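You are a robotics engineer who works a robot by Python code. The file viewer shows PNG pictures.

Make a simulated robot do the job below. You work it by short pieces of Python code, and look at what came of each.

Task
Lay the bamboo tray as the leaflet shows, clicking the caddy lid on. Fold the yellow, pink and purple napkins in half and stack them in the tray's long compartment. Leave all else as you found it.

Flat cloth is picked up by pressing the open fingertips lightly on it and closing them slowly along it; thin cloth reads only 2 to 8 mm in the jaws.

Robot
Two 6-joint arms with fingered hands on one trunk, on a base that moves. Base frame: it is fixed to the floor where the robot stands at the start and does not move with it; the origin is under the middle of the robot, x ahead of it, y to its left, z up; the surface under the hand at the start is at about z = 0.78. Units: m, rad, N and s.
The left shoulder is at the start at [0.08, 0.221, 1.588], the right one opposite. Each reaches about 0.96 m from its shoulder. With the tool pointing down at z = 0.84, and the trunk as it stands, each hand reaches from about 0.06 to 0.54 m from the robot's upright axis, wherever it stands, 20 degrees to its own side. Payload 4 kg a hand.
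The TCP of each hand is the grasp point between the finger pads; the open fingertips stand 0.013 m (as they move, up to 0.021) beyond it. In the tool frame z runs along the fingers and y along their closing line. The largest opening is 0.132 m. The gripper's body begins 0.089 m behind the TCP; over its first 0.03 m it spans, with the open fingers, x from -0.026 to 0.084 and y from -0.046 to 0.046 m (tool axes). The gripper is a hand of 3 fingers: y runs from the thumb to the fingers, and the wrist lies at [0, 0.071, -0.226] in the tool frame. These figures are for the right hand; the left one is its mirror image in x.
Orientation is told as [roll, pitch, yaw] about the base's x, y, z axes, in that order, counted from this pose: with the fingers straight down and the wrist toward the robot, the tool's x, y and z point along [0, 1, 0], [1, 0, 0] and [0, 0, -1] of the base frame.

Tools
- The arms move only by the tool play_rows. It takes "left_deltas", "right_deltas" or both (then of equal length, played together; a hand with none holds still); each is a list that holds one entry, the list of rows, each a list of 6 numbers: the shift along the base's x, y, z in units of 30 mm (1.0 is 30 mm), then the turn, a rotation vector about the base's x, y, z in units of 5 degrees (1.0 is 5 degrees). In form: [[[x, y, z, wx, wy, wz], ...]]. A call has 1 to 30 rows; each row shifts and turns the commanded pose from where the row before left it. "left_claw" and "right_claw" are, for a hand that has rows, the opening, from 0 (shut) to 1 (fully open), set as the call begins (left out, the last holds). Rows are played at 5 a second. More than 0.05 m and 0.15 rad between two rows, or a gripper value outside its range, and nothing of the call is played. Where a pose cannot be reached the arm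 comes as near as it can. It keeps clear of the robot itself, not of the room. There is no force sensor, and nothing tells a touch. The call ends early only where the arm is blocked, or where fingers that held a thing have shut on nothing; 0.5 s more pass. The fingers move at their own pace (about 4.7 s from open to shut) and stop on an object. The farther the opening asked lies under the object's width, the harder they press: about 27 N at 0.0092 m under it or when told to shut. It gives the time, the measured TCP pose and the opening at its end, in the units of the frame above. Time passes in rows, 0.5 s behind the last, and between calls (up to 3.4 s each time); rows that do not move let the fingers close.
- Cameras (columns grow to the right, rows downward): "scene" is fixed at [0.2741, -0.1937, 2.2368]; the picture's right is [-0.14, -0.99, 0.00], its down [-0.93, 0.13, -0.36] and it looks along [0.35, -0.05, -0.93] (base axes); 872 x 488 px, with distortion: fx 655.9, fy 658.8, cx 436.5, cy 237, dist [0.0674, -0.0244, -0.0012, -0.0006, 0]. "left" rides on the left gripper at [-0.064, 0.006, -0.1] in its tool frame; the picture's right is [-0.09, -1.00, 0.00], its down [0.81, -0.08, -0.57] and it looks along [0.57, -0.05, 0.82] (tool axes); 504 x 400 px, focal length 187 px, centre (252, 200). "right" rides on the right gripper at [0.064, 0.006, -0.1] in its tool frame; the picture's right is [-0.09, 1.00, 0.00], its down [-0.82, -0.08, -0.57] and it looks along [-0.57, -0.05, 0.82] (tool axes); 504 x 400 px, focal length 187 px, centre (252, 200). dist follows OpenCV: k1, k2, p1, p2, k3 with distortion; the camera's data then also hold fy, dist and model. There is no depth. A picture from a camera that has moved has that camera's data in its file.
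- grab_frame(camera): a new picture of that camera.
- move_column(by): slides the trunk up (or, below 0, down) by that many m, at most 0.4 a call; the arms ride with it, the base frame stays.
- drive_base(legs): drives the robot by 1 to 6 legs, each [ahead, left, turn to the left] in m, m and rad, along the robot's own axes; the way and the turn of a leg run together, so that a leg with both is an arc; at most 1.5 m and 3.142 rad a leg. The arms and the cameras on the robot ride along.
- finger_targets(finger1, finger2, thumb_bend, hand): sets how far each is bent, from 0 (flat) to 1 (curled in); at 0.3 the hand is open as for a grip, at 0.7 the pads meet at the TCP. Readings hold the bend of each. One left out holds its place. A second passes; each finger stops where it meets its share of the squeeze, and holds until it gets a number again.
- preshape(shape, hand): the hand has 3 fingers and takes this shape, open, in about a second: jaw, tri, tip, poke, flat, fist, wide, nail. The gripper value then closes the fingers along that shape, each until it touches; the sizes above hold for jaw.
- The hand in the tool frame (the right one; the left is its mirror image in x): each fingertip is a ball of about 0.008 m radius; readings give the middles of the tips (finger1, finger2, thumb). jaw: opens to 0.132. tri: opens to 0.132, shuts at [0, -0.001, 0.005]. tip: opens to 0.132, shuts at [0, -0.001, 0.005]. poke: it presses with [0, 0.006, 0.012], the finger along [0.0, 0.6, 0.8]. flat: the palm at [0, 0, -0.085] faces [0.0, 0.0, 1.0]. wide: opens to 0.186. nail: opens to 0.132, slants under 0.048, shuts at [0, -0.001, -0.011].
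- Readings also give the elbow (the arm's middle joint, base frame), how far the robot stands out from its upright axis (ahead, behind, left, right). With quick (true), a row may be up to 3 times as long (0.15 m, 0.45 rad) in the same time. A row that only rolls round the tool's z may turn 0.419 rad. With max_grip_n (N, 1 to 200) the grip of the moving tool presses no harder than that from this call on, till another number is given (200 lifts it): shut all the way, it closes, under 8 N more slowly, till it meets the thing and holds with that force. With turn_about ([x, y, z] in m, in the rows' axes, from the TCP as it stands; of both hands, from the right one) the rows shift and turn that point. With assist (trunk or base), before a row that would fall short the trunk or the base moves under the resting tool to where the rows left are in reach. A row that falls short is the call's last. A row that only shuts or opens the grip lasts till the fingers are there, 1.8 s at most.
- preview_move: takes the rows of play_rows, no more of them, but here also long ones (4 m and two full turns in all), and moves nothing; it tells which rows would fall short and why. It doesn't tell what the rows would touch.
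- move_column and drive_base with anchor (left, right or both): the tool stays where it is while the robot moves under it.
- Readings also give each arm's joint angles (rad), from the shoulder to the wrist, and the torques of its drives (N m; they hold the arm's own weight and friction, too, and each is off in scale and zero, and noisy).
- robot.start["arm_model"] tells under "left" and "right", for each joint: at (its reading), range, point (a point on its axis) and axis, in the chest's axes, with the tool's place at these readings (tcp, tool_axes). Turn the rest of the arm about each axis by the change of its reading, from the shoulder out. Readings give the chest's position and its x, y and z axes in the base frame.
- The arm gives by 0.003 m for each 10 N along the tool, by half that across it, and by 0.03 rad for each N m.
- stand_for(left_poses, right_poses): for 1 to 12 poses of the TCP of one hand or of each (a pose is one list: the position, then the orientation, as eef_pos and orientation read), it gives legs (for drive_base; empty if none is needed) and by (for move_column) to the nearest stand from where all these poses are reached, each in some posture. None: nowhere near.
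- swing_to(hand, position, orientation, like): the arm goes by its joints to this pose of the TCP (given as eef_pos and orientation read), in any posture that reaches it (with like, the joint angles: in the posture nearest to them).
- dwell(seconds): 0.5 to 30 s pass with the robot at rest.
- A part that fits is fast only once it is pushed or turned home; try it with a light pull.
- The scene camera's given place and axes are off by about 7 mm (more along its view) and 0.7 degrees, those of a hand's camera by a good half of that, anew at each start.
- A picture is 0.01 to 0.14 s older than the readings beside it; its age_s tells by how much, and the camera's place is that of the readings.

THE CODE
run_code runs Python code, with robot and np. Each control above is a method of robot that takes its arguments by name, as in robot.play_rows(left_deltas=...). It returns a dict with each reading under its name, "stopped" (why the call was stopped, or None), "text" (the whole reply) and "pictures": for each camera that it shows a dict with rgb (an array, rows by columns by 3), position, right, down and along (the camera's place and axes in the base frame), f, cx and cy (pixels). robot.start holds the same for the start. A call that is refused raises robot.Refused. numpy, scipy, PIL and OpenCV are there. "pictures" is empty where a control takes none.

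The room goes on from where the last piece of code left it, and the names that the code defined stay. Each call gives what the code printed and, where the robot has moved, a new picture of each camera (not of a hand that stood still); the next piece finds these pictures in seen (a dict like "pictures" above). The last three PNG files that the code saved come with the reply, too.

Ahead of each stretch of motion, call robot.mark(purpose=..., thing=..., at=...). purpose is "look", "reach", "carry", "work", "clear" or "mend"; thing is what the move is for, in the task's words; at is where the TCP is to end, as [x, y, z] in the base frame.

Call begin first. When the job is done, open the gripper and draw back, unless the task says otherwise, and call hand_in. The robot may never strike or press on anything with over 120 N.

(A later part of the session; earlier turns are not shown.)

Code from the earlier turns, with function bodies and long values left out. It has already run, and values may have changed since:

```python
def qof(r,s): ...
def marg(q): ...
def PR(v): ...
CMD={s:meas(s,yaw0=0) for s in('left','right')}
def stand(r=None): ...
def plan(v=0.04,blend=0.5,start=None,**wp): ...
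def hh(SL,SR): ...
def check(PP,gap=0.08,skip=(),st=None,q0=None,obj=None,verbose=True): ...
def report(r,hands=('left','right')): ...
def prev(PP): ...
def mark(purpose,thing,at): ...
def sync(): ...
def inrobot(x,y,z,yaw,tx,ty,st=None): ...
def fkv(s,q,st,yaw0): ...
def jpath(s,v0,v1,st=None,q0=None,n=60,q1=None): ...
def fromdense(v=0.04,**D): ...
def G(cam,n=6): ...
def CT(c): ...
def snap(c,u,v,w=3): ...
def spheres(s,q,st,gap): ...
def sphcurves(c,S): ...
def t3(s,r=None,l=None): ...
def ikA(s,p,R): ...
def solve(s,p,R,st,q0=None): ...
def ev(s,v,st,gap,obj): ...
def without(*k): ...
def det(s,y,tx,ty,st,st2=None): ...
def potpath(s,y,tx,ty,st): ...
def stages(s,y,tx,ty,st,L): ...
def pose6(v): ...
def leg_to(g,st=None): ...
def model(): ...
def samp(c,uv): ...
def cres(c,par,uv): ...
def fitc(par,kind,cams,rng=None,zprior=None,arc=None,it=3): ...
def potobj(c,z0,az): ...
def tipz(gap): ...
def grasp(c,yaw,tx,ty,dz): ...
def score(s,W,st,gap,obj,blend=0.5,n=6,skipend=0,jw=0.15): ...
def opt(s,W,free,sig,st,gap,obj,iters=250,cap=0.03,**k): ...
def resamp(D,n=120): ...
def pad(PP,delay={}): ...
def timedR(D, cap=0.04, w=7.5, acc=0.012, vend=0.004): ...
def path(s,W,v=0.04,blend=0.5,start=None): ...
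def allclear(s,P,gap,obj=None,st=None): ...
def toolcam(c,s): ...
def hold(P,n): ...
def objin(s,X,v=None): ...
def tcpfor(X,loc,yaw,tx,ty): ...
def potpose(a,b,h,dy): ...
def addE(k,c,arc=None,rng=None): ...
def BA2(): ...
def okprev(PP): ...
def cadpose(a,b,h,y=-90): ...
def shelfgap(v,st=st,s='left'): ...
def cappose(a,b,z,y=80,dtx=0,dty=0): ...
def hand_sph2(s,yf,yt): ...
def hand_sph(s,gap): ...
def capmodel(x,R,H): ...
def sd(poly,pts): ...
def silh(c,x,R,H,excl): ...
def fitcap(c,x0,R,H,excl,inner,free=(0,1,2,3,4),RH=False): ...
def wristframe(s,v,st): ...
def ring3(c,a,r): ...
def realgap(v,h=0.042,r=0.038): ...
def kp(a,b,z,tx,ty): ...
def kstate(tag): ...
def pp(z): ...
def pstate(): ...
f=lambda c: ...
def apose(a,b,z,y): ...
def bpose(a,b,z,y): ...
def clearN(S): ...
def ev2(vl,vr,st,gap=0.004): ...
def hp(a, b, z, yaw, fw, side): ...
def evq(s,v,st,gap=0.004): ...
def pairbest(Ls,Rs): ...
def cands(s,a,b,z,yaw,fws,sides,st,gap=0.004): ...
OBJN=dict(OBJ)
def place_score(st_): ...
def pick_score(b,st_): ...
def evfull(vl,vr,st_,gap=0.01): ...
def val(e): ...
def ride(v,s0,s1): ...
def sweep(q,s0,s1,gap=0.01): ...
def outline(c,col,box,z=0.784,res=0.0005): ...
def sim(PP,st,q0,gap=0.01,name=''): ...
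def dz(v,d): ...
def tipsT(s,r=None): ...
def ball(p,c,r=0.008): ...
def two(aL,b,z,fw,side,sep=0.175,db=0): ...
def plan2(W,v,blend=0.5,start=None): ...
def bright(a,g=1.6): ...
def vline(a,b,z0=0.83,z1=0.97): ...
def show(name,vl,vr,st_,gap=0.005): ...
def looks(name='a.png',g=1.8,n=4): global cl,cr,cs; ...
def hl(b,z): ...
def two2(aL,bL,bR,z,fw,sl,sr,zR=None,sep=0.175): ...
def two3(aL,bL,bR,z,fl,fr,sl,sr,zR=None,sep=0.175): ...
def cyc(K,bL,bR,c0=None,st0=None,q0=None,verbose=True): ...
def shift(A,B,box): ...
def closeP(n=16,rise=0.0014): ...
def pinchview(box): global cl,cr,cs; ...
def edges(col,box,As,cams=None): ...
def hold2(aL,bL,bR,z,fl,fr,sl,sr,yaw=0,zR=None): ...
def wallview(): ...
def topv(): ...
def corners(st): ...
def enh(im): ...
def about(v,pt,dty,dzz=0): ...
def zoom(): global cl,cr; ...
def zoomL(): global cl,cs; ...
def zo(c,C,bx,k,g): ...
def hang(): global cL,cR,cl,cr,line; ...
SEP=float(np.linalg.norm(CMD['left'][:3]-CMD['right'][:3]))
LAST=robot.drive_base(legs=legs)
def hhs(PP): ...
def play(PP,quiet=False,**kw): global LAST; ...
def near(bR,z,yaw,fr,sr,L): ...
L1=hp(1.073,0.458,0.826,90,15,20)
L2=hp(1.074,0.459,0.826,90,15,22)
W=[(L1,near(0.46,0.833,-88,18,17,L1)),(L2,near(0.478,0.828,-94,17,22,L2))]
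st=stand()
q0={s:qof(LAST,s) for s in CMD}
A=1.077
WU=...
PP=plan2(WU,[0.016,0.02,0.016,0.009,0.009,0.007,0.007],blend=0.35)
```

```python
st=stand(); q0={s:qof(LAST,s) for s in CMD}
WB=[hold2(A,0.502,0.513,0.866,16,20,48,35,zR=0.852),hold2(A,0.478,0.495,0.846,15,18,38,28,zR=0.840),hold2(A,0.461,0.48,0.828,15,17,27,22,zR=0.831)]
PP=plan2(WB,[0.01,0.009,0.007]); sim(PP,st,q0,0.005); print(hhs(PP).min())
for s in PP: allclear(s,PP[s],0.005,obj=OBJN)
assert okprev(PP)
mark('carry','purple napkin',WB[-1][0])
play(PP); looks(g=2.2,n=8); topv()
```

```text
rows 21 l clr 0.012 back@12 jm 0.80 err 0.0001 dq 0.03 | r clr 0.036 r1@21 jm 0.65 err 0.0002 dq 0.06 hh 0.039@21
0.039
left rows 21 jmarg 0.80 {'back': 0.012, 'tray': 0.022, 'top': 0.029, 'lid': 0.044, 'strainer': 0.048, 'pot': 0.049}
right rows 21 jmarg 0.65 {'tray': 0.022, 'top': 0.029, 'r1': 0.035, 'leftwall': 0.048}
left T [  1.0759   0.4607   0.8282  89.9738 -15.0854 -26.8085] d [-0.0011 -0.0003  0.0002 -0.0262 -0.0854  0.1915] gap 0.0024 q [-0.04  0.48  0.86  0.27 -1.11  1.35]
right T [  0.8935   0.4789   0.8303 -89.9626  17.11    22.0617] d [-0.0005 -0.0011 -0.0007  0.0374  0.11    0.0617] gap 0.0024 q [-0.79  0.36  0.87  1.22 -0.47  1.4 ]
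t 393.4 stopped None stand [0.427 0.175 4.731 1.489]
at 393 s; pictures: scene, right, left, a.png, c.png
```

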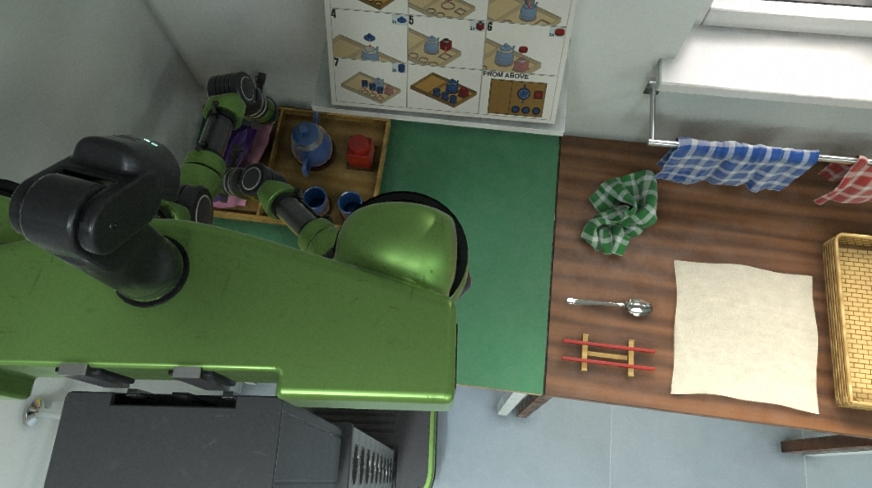

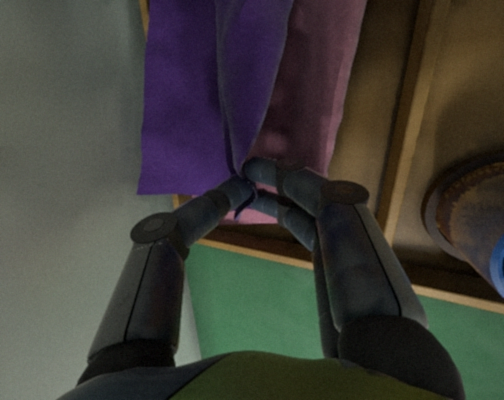

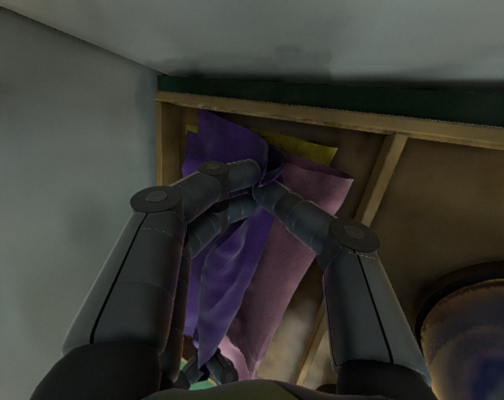

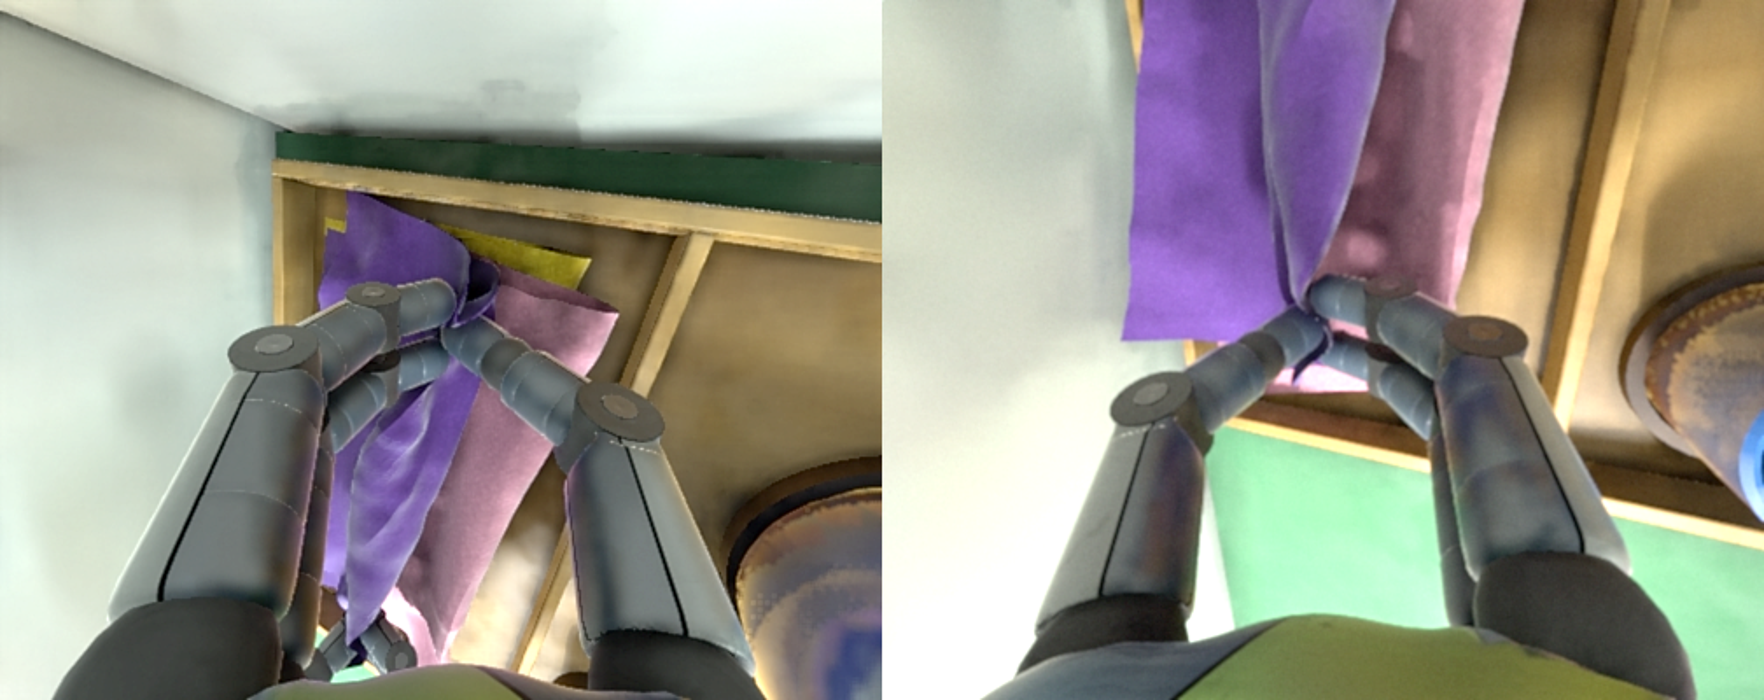

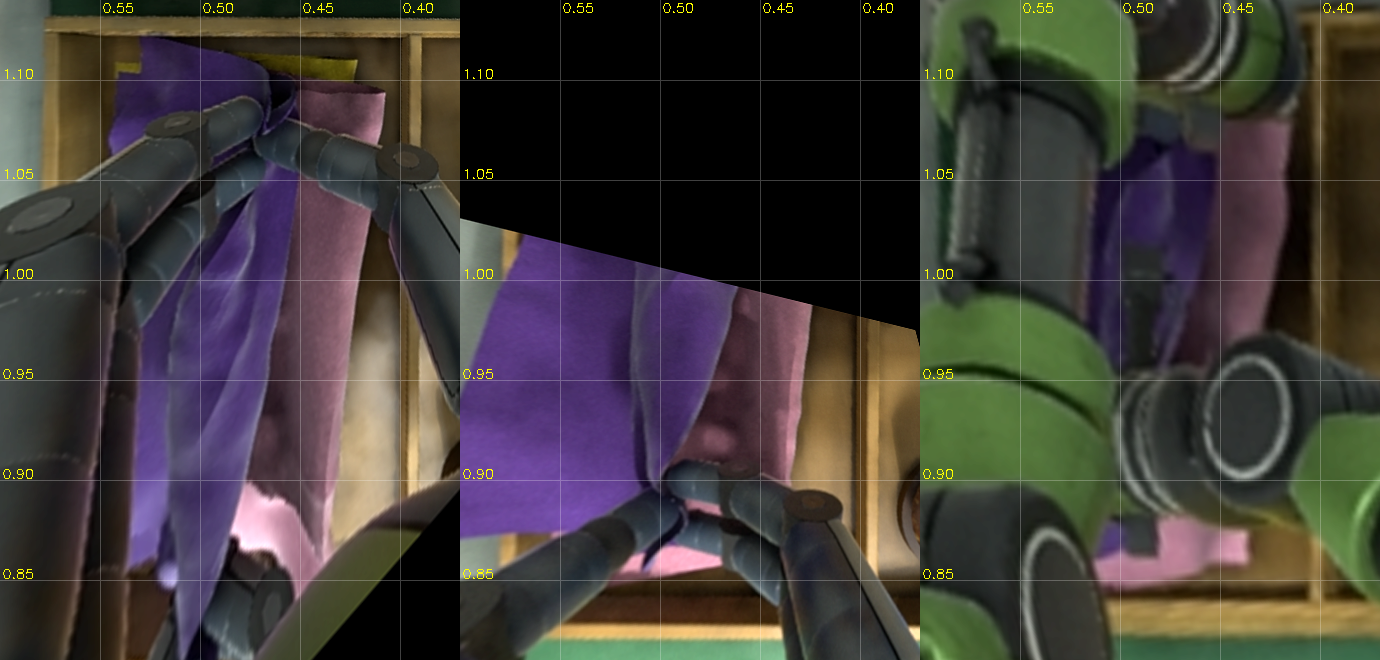

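```python
st=stand(); q0={s:qof(LAST,s) for s in CMD}
WR=[(hp(A,0.461,0.832,90,15,27),hp(0.894,0.478,0.835,-90,17,21)),
    (hp(A,0.458,0.845,90,15,25),hp(0.894,0.468,0.849,-90,17,18)),
    (hp(1.074,0.448,0.868,90,14,22),hp(0.894,0.456,0.868,-90,17,18)),
    (hp(1.06,0.452,0.925,90,12,19),hp(0.894,0.475,0.89,-90,17,22))]
PP=plan2(WR,[0.002,0.006,0.01,0.018]); sim(PP,st,q0,0.033); print(hhs(PP).min(),PP['left'][:,2].round(3))
for s in PP: allclear(s,PP[s],0.033,obj=OBJN)
assert okprev(PP)
mark('clear','purple napkin',WR[-1][0])
play(PP,left_claw=0.25,right_claw=0.25); looks(g=2.2,n=8); topv()
```

```text
rows 13 l clr 0.012 back@1 jm 0.49 err 0.0002 dq 0.07 | r clr 0.030 r1@5 jm 0.83 err 0.0001 dq 0.08 hh 0.033@7
0.033 [0.828 0.829 0.831 0.832 0.834 0.839 0.844 0.85  0.86  0.869 0.881 0.899 0.916 0.925]
left rows 13 jmarg 0.49 {'back': 0.012, 'tray': 0.015, 'top': 0.022, 'lid': 0.044, 'pot': 0.045, 'pot2': 0.048, 'strainer': 0.048}
right rows 13 jmarg 0.83 {'tray': 0.016, 'top': 0.023, 'r1': 0.029}
left T [  1.059    0.452    0.9252  90.2035 -12.0365 -18.9383] d [-0.001   0.      0.0002  0.2035 -0.0365  0.0617] gap 0.0328 q [-0.    0.4   1.28  0.38 -1.52  1.43]
right T [  0.8935   0.4747   0.8894 -90.1032  17.3371  21.9544] d [-0.0005 -0.0003 -0.0006 -0.1032  0.3371 -0.0456] gap 0.0336 q [-0.78  0.28  1.18  0.88 -0.58  1.79]
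t 396.5 stopped None stand [0.427 0.175 4.731 1.489]
at 397 s; pictures: scene, right, left, a.png, c.png
```

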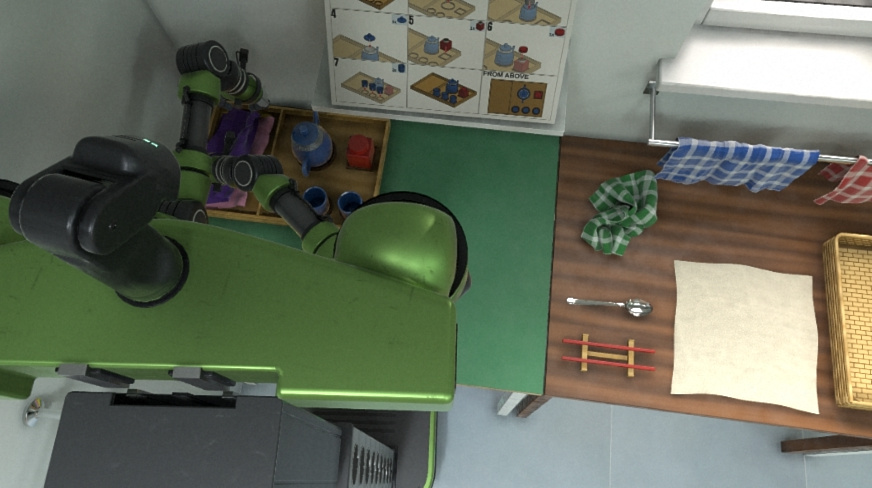

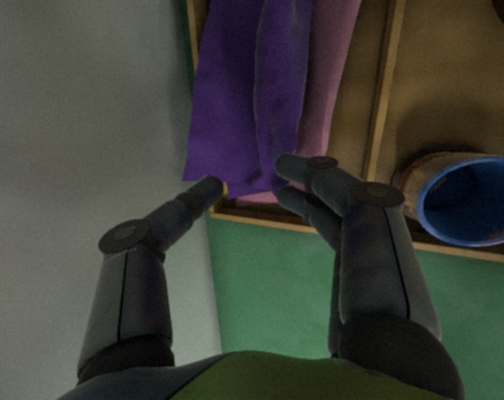

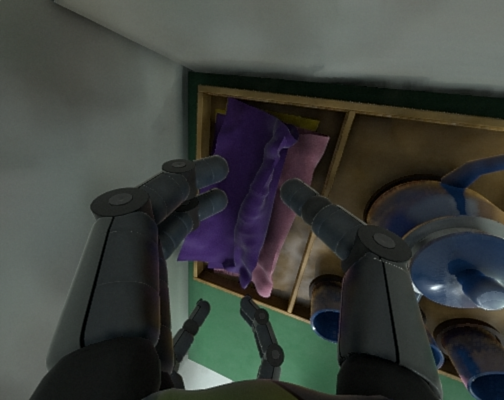

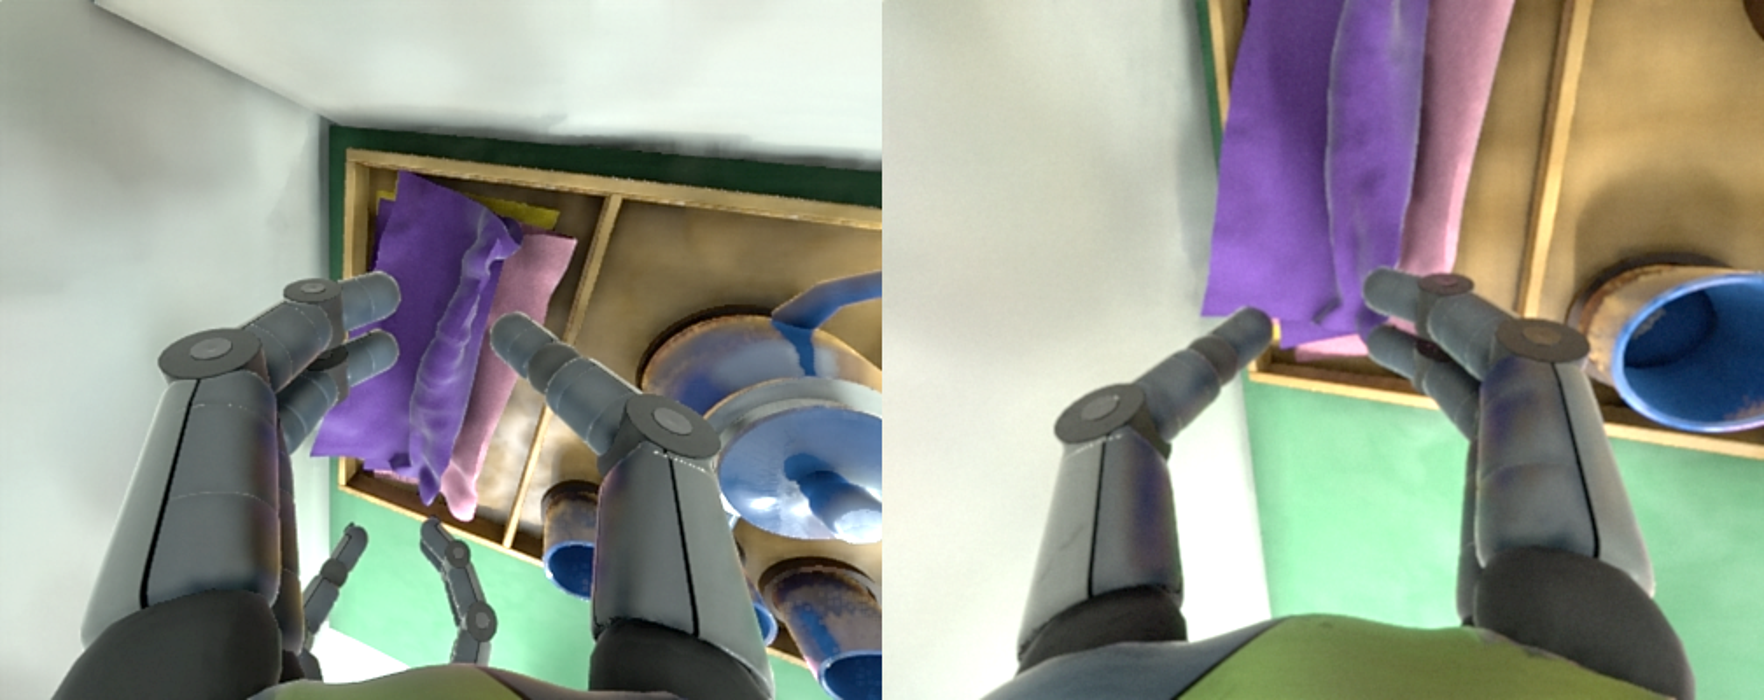

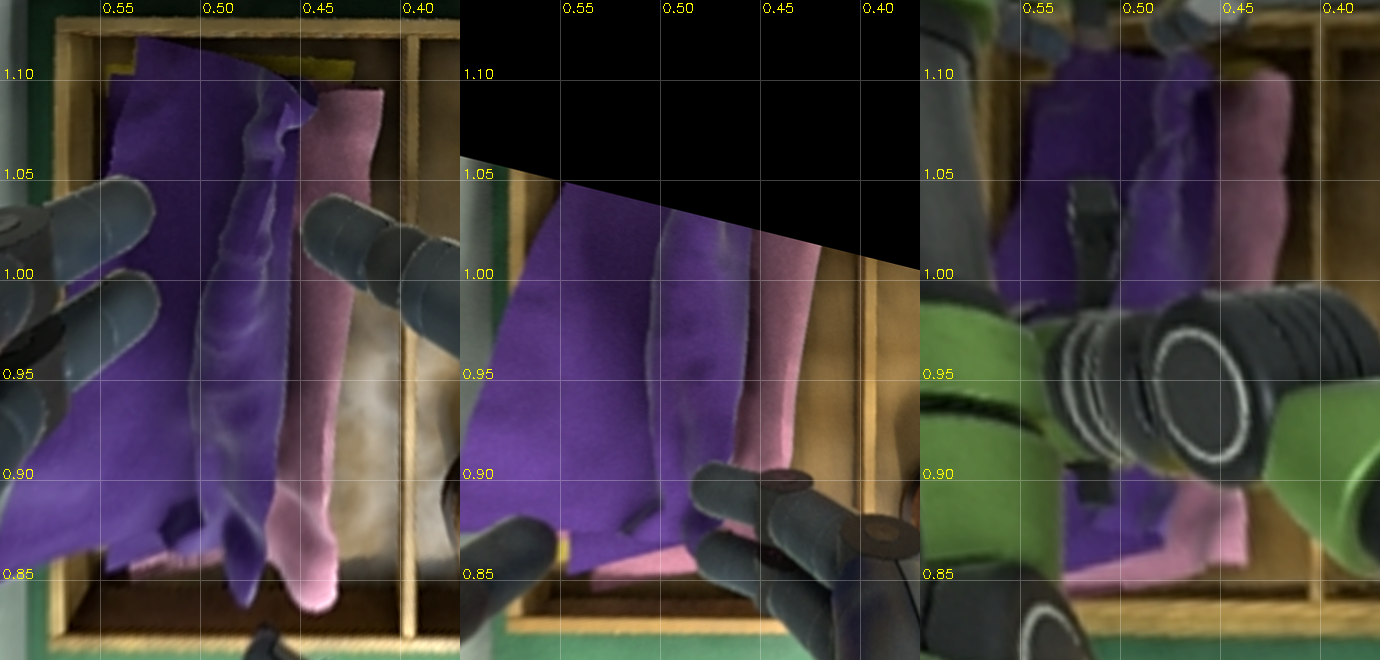

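```python
st=stand(); q0={s:qof(LAST,s) for s in CMD}
FT=np.array([0,0.0145,0.0035])
def tipat(a,b,z,fw,side,yaw=-90,ft=FT):
    v=hp(a,b,z,yaw,fw,side); p,R=PR(v); v[:3]=p-R@ft; return v
for fw,side in [(8,22),(12,22),(12,28),(16,24)]:
    path=[tipat(0.897,0.515,0.868,fw,side),tipat(0.897,0.529,0.845,fw,side),tipat(0.897,0.529,0.808,fw,side),tipat(0.893,0.48,0.811,fw,side-4)]
    PP=plan(right=path,v=0.01); PP['left']=np.tile(CMD['left'],(len(PP['right']),1)); sim(PP,st,q0,0.013,name=str((fw,side)))
    allclear('right',PP['right'],0.013,obj=OBJN); print(okprev({'right':PP['right']}))
```

```text
(8, 22) rows 16 r clr 0.020 leftwall@9 jm 0.00 err 0.6718 dq 3.88 | l clr 0.023 back@0 jm 0.49 err 0.0000 dq 0.00 hh -0.025@15
right rows 16 jmarg -1.00 {'top': -0.05, 'tray': 0.009, 'leftwall': 0.02, 'r1': 0.047}
right hand would fall short: row 10, 11 (row 10: the arm is stretched; short by 0.005 m and 0.0 rad; another posture of the arm reaches the last pose; with assist the robot looks for a place from which the rows are in reach)
right fingertips at the last pose, as now bent (base frame): [[0.994, 0.226, 0.808], [0.971, 0.231, 0.804], [0.994, 0.275, 0.822]]
False
(12, 22) rows 16 r clr 0.016 leftwall@15 jm 0.00 err 0.6483 dq 3.77 | l clr 0.023 back@0 jm 0.49 err 0.0000 dq 0.00 hh -0.033@16
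right rows 16 jmarg -1.00 {'top': -0.05, 'tray': 0.008, 'leftwall': 0.02, 'r1': 0.048}
right hand would fall short: row 11 (row 11: the arm is stretched; short by 0.006 m and 0.0 rad; another posture of the arm reaches the last pose; with assist the robot looks for a place from which the rows are in reach)
right fingertips at the last pose, as now bent (base frame): [[0.994, 0.225, 0.809], [0.972, 0.231, 0.803], [0.993, 0.275, 0.822]]
False
(12, 28) rows 16 r clr 0.027 leftwall@10 jm 0.20 err 0.0051 dq 0.27 | l clr 0.023 back@0 jm 0.49 err 0.0000 dq 0.00 hh 0.045@1
right rows 16 jmarg -1.00 {'top': -0.05, 'tray': 0.008, 'leftwall': 0.028, 'r1': 0.044}
right hand would fall short: row 11 (row 11: the arm is stretched; short by 0.006 m and 0.0 rad; another posture of the arm reaches the last pose; with assist the robot looks for a place from which the rows are in reach)
right fingertips at the last pose, as now bent (base frame): [[0.995, 0.226, 0.808], [0.972, 0.232, 0.802], [0.993, 0.274, 0.826]]
False
(16, 24) rows 16 r clr 0.015 shelf@15 jm 0.00 err 0.7478 dq 3.61 | l clr 0.023 back@0 jm 0.49 err 0.0000 dq 0.00 hh -0.040@15
right rows 16 jmarg -1.00 {'top': -0.05, 'tray': 0.007, 'leftwall': 0.022, 'r1': 0.046}
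True
at 397 s; pictures: scene
```

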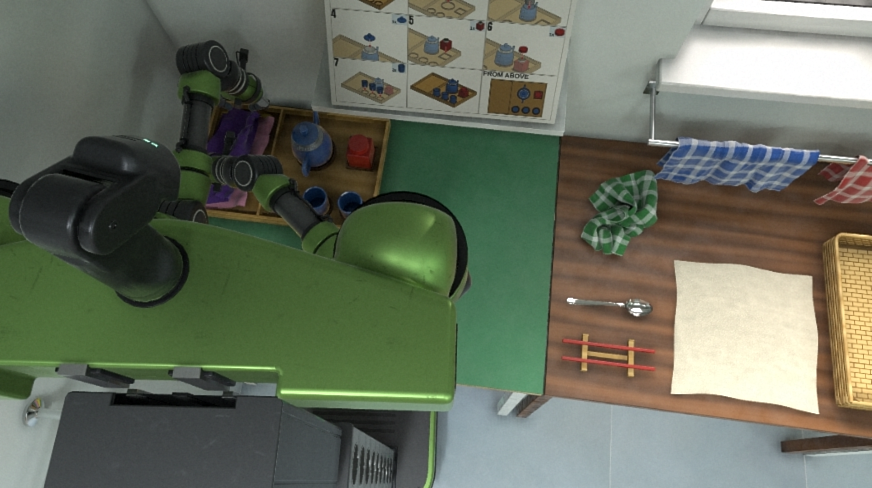

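```python
F2=np.array([-0.012,0.0145,0.0035])
for zc in (1.489,1.465):
  s2=(st[0],st[1],st[2],zc)
  for fw,side in [(6,22),(12,22),(18,22),(24,22),(18,28),(24,28)]:
    v=tipat(0.892,0.529,0.808,fw,side,ft=F2); q,e=solve('right',*PR(v),s2)
    if e>0: print(zc,fw,side,'no'); continue
    Sr=spheres('right',q,s2,0.013); Sl=spheres('left',q0['left'],s2,0.033)
    print(zc,fw,side,q.round(2),'jm %.2f'%marg(q),clearN(Sr),'hh %.3f'%hh(Sl,Sr))
```

```text
1.489 6 22 no
1.489 12 22 no
1.489 18 22 no
1.489 24 22 no
1.489 18 28 no
1.489 24 28 no
1.465 6 22 no
1.465 12 22 [-0.82  0.68  0.38  1.52 -0.46  1.14] jm 0.35 (np.float64(0.02016618906111235), 'leftwall') hh 0.043
1.465 18 22 [-0.86  0.59  0.53  1.47 -0.37  1.15] jm 0.50 (np.float64(0.02022706471604586), 'leftwall') hh 0.046
1.465 24 22 [-0.89  0.54  0.59  1.54 -0.29  1.02] jm 0.56 (np.float64(0.02020417684850052), 'leftwall') hh 0.042
1.465 18 28 [-0.83  0.56  0.53  1.76 -0.44  0.87] jm 0.50 (np.float64(0.02796718678002442), 'leftwall') hh 0.063
1.465 24 28 [-0.86  0.52  0.59  1.88 -0.37  0.7 ] jm 0.56 (np.float64(0.02792343209898519), 'leftwall') hh 0.059
at 397 s; pictures: none, as the robot has not moved
```

```python
s2=(st[0],st[1],st[2],st[3]-0.035)
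CL=dz(CMD['left'],-0.035)
FW,SD=9,24
path=[tipat(0.897,0.512,0.872,13,SD),tipat(0.897,0.529,0.85,FW,SD),tipat(0.897,0.529,0.832,FW,SD),tipat(0.897,0.529,0.808,FW,SD),tipat(0.893,0.48,0.811,FW,SD-4)]
PP=plan(right=path,v=0.01); PP['left']=np.tile(CL,(len(PP['right']),1))
qq={'left':q0['left'],'right':solve('right',*PR(CMD['right']),s2,q0['right'])[0]}
sim(PP,s2,qq,0.013); allclear('right',PP['right'],0.013,obj=OBJN,st=s2); allclear('left',[CL],0.033,obj=OBJN,st=s2)
mark('mend','purple napkin',path[2])
LAST=robot.move_column(by=-0.035,anchor='right'); sync(); report(LAST)
PP=plan(right=path[:3],v=[0.014,0.012,0.008])
assert okprev(PP)
play(PP,right_claw=0.1); print(tipsT('right').round(4).tolist()); looks(g=2.2,n=8); topv()
```

```text
rows 17 r clr 0.022 leftwall@9 jm 0.56 err 0.0002 dq 0.09 | l clr 0.023 back@0 jm 0.49 err 0.0000 dq 0.00 hh 0.004@6
right rows 17 jmarg 0.56 {'tray': 0.008, 'top': 0.015, 'leftwall': 0.022, 'r1': 0.046}
left rows 0 jmarg 0.49 {'back': 0.023}
left T [  1.059    0.452    0.8908  90.2035 -12.0365 -18.9383] d [0. 0. 0. 0. 0. 0.] gap 0.0328 q [-0.    0.4   1.28  0.38 -1.52  1.43]
right T [  0.8932   0.4741   0.8899 -90.1222  17.3276  22.0707] d [0. 0. 0. 0. 0. 0.] gap 0.0336 q [-0.78  0.26  1.31  0.76 -0.65  1.93]
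t 397.7 stopped None stand [0.427 0.175 4.731 1.454]
right hand would fall short: row 3, 4 (row 3: the arm would meet the other arm; short by 0.013 m and 0.017 rad; another posture of the arm reaches the last pose; with assist the robot looks for a place from which the rows are in reach)
right fingertips at the last pose, as now bent (base frame): [[1.012, 0.273, 0.828], [0.989, 0.279, 0.824], [1.01, 0.321, 0.848]]
Traceback (most recent call last):
  File "code227", line 11, in <module>
    assert okprev(PP)
           ~~~~~~^^^^
AssertionError
at 398 s; pictures: scene, left
```

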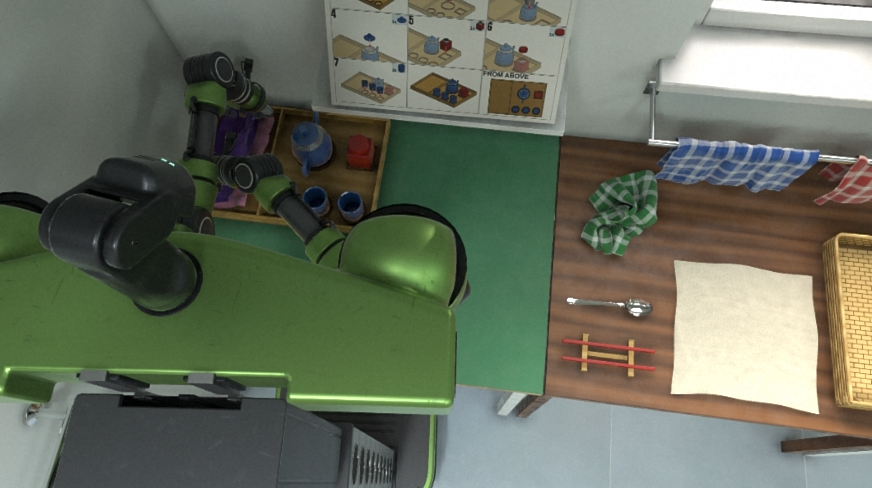

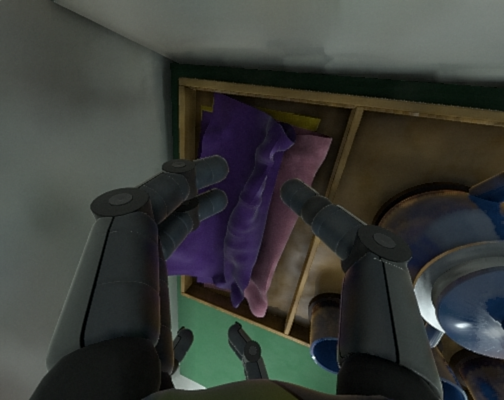

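```python
st=stand(); q0={s:qof(LAST,s) for s in CMD}
FW,SD=10,25
path=[tipat(0.897,0.505,0.874,14,SD),tipat(0.897,0.529,0.85,FW,SD),tipat(0.897,0.529,0.832,FW,SD),tipat(0.897,0.529,0.808,FW,SD),tipat(0.893,0.48,0.811,FW,SD-4)]
for CL in [hp(1.06,0.452,0.93,90,12,19),hp(1.065,0.455,0.935,90,16,17),hp(1.07,0.46,0.94,90,18,16)]:
    Wl=[CMD['left']*0.25+CL*0.75,CL,CL,CL,CL]
    PP=plan(left=Wl,right=path,v=0.012); sim(PP,st,q0,0.02); print(hhs(PP).min(),okprev(PP))
```

```text
rows 14 l clr 0.023 back@8 jm 0.38 err 0.0001 dq 0.02 | r clr 0.022 leftwall@8 jm 0.59 err 0.0001 dq 0.11 hh 0.019@3
0.019 True
 rows 14 l clr 0.024 back@0 jm 0.41 err 0.0001 dq 0.03 | r clr 0.022 leftwall@8 jm 0.59 err 0.0001 dq 0.11 hh 0.021@2
0.021 True
 rows 14 l clr 0.024 back@0 jm 0.43 err 0.0002 dq 0.03 | r clr 0.022 leftwall@8 jm 0.59 err 0.0001 dq 0.11 hh 0.023@2
0.023 True
at 398 s; pictures: scene
```

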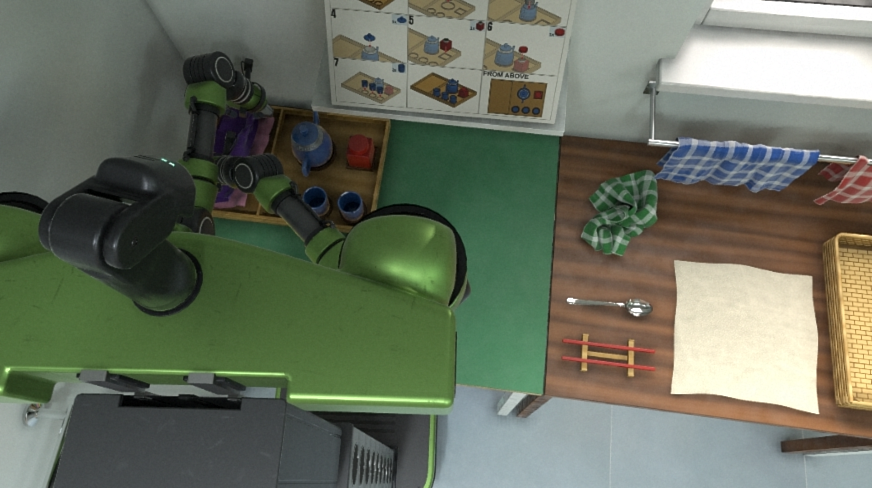

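```python
CL=hp(1.07,0.46,0.942,90,18,16)
PP=plan(left=[CMD['left']*0.2+CL*0.8,CL,CL,CL],right=[tipat(0.897,0.49,0.873,15,SD),tipat(0.897,0.529,0.848,FW,SD),tipat(0.897,0.529,0.832,FW,SD),tipat(0.897,0.529,0.820,FW,SD)],v=[0.012,0.012,0.008,0.005])
print(hhs(PP)); assert okprev(PP)
mark('mend','purple napkin',PP['right'][-1])
play(PP,right_claw=0.1); T0={s:np.array(LAST[s+'_joint torques']) for s in CMD}
print(tipsT('right').round(4).tolist()); looks(g=2.2,n=8); topv()
```

```text
[0.024 0.026 0.03  0.034 0.038 0.041 0.043 0.045 0.048 0.053 0.057 0.061 0.064]
left T [  1.0697   0.4602   0.9411  89.9058 -18.0242 -16.1444] d [-0.0003  0.0002 -0.0009 -0.0942 -0.0242 -0.1444] gap 0.0328 q [ 0.04  0.38  1.44  0.45 -1.58  1.39]
right T [  0.896    0.5409   0.8289 -89.6164  10.0804  25.0634] d [ 0.0001  0.0002 -0.0003  0.3836  0.0804  0.0634] gap 0.0132 q [-0.81  0.56  0.66  1.34 -0.52  1.4 ]
t 400.4 stopped None stand [0.427 0.175 4.731 1.454]
[[0.9098, 0.5304, 0.8205], [0.8854, 0.5298, 0.8164], [0.8958, 0.5561, 0.8313]]
at 400 s; pictures: scene, right, left, a.png, c.png
```

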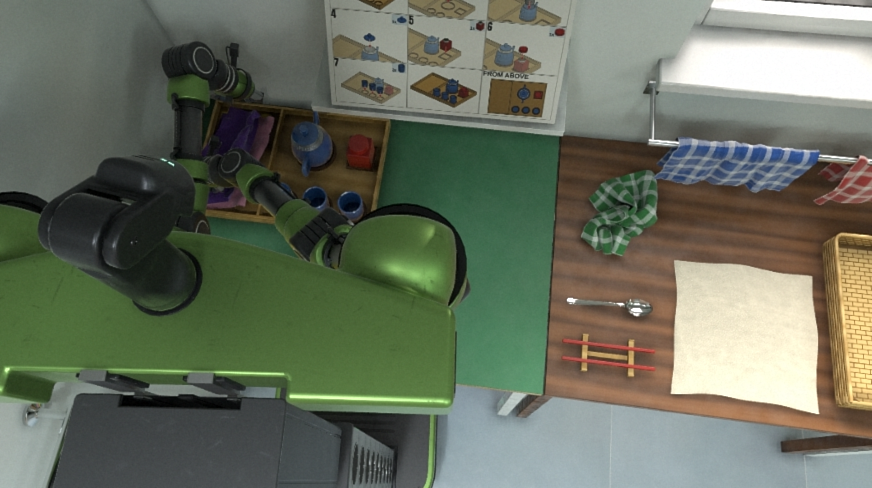

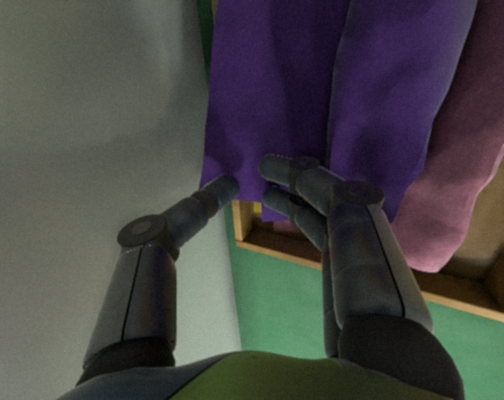

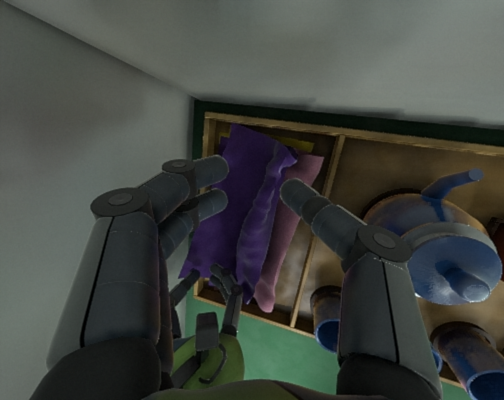

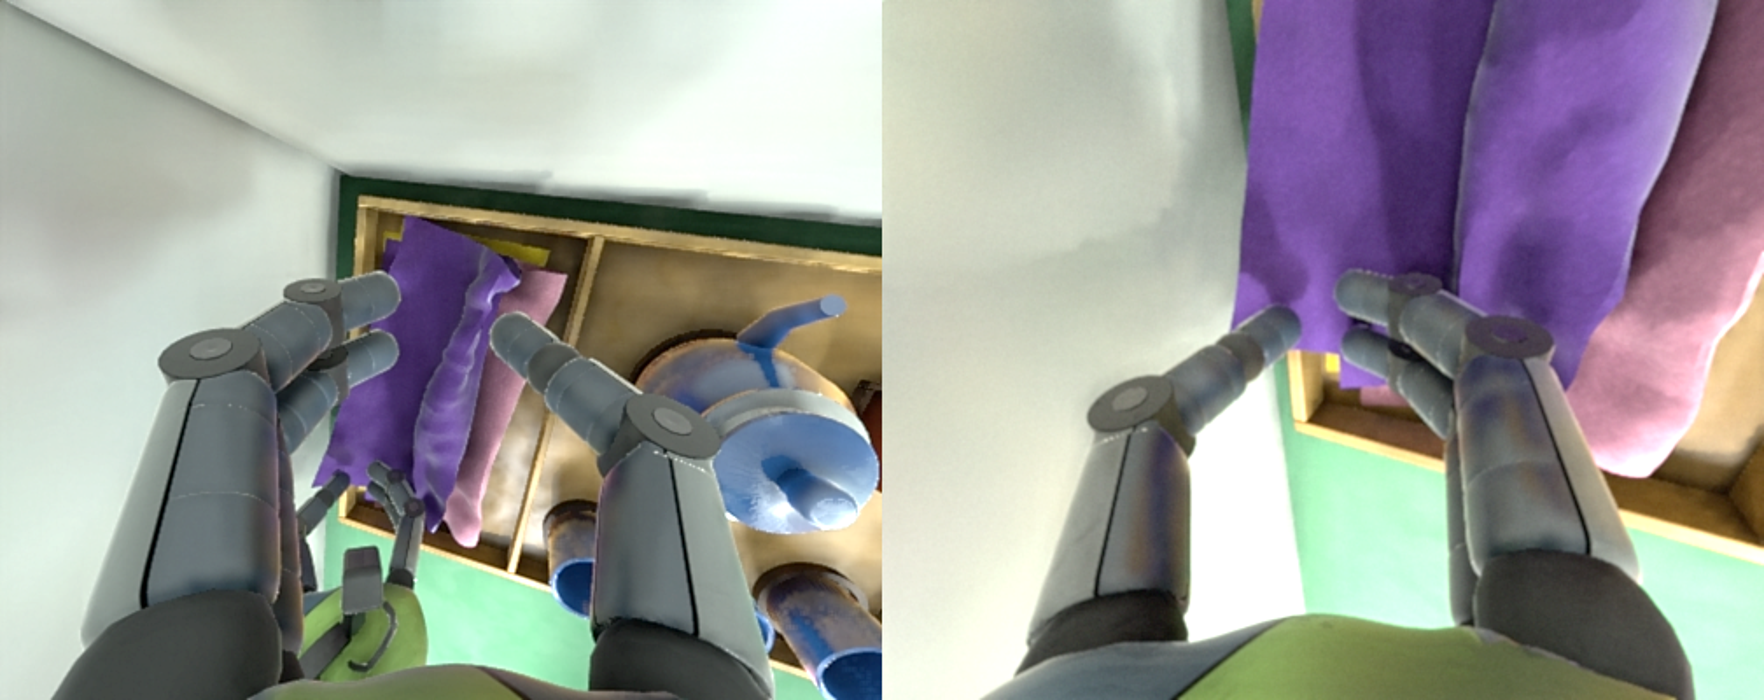

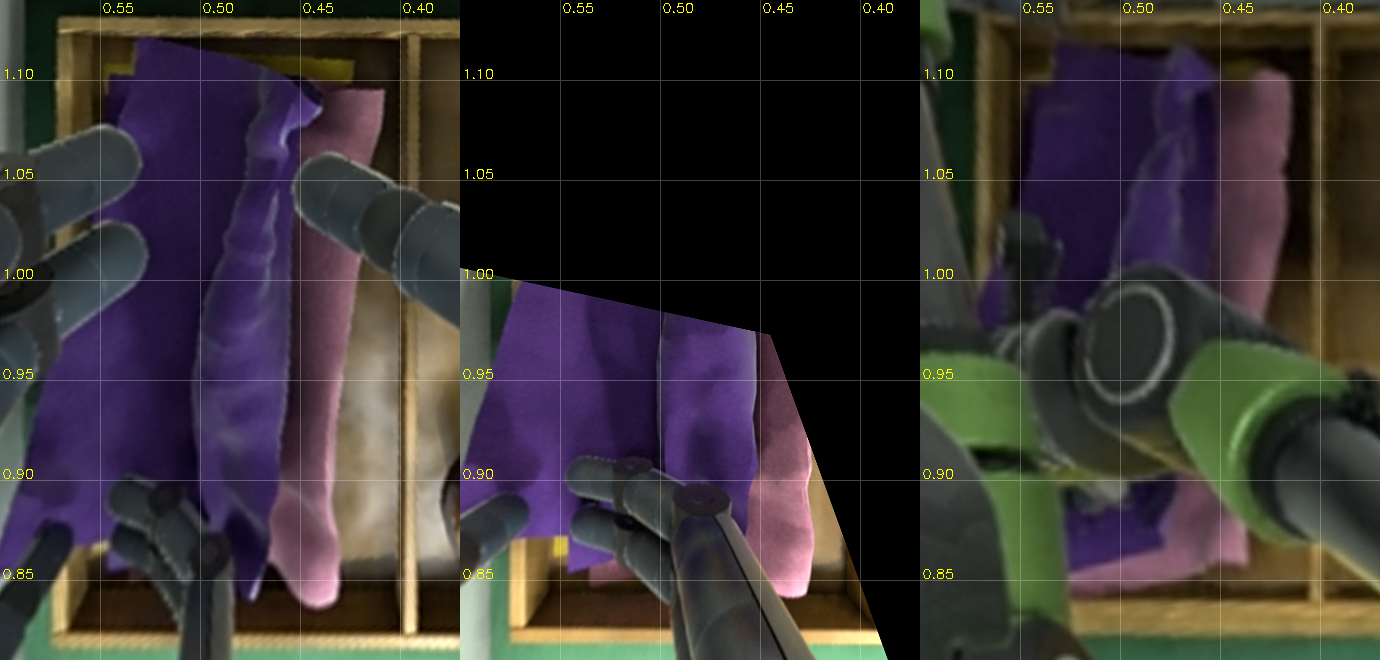

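```python
st=stand(); q0={s:qof(LAST,s) for s in CMD}
path=[tipat(0.906,0.530,0.816,9,25),tipat(0.907,0.530,0.8092,9,25),tipat(0.905,0.505,0.8102,9,24)]
PP=plan(right=path,v=[0.005,0.004,0.005],blend=0.2); print(len(PP['right'])); assert okprev(PP)
mark('work','purple napkin',path[-1])
play(PP); print(tipsT('right').round(4).tolist(),(LAST['right_joint torques']-T0['right']).round(2),LAST['right_bend']); looks(g=2.2,n=8); topv()
```

```text
10
right T [  0.9041   0.5173   0.8188 -89.7257   9.1213  23.8284] d [ 0.0001  0.0004 -0.0004  0.2743  0.1213 -0.1716] gap 0.0128 q [-0.77  0.53  0.68  1.3  -0.56  1.43]
t 402.8 stopped None stand [0.427 0.175 4.731 1.454]
[[0.9178, 0.5066, 0.8104], [0.8933, 0.506, 0.8067], [0.9041, 0.533, 0.821]] [-0.12 -0.5  -0.37  0.73 -0.03  0.11 -0.02] [0.66, 0.66, 0.66]
at 403 s; pictures: scene, right, a.png, c.png
```

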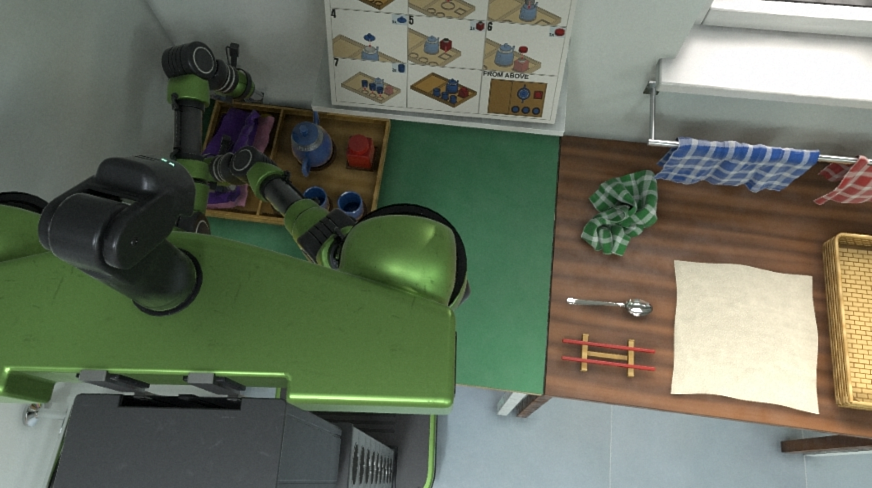

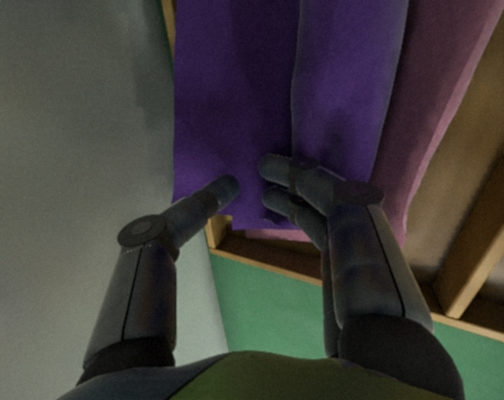

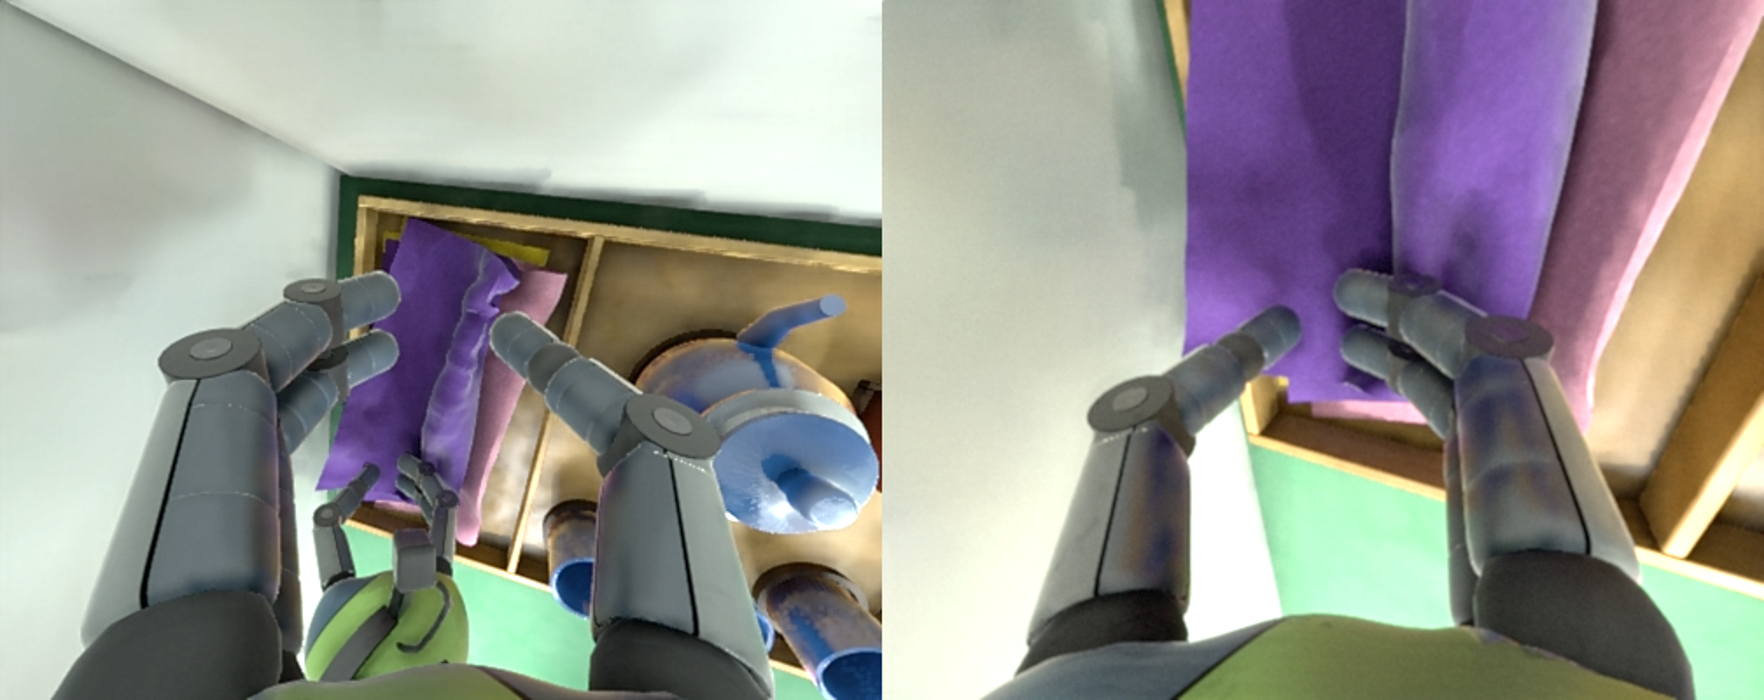

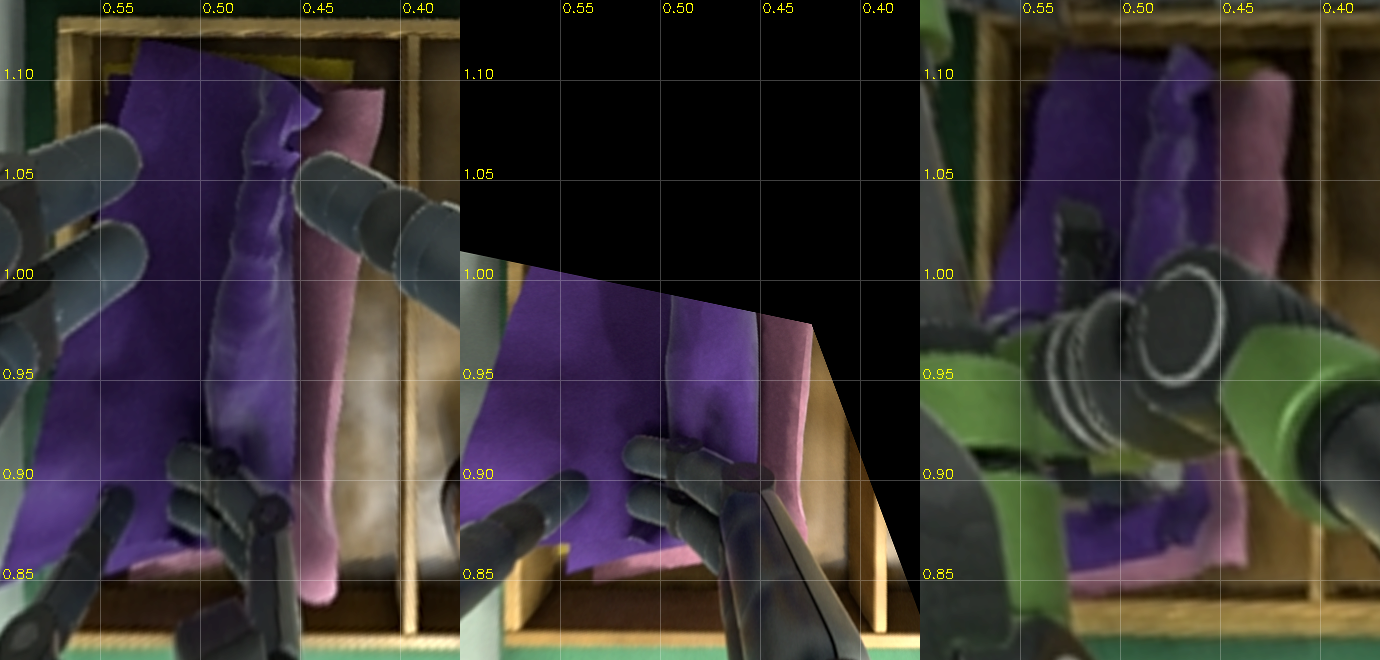

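```python
path=[tipat(0.905,0.504,0.8075,9,24),tipat(0.903,0.484,0.8078,9,22)]
PP=plan(right=path,v=[0.003,0.004],blend=0.2); print(len(PP['right'])); assert okprev(PP)
mark('work','purple napkin',path[-1])
play(PP); print(tipsT('right').round(4).tolist(),(LAST['right_joint torques']-T0['right']).round(2),LAST['right_bend']); looks(g=2.2,n=8); topv()
```

```text
7
right T [  0.9021   0.4962   0.8164 -89.6888   9.2005  22.1024] d [ 0.0001  0.     -0.      0.3112  0.2005  0.1024] gap 0.0128 q [-0.75  0.46  0.8   1.17 -0.6   1.55]
t 404.4 stopped None stand [0.427 0.175 4.731 1.454]
[[0.9158, 0.4853, 0.8083], [0.8913, 0.4845, 0.8047], [0.9022, 0.512, 0.8181]] [-0.56 -3.87 -0.74  0.84 -0.15 -0.09  0.04] [0.66, 0.66, 0.66]
at 404 s; pictures: scene, right, a.png, c.png
```

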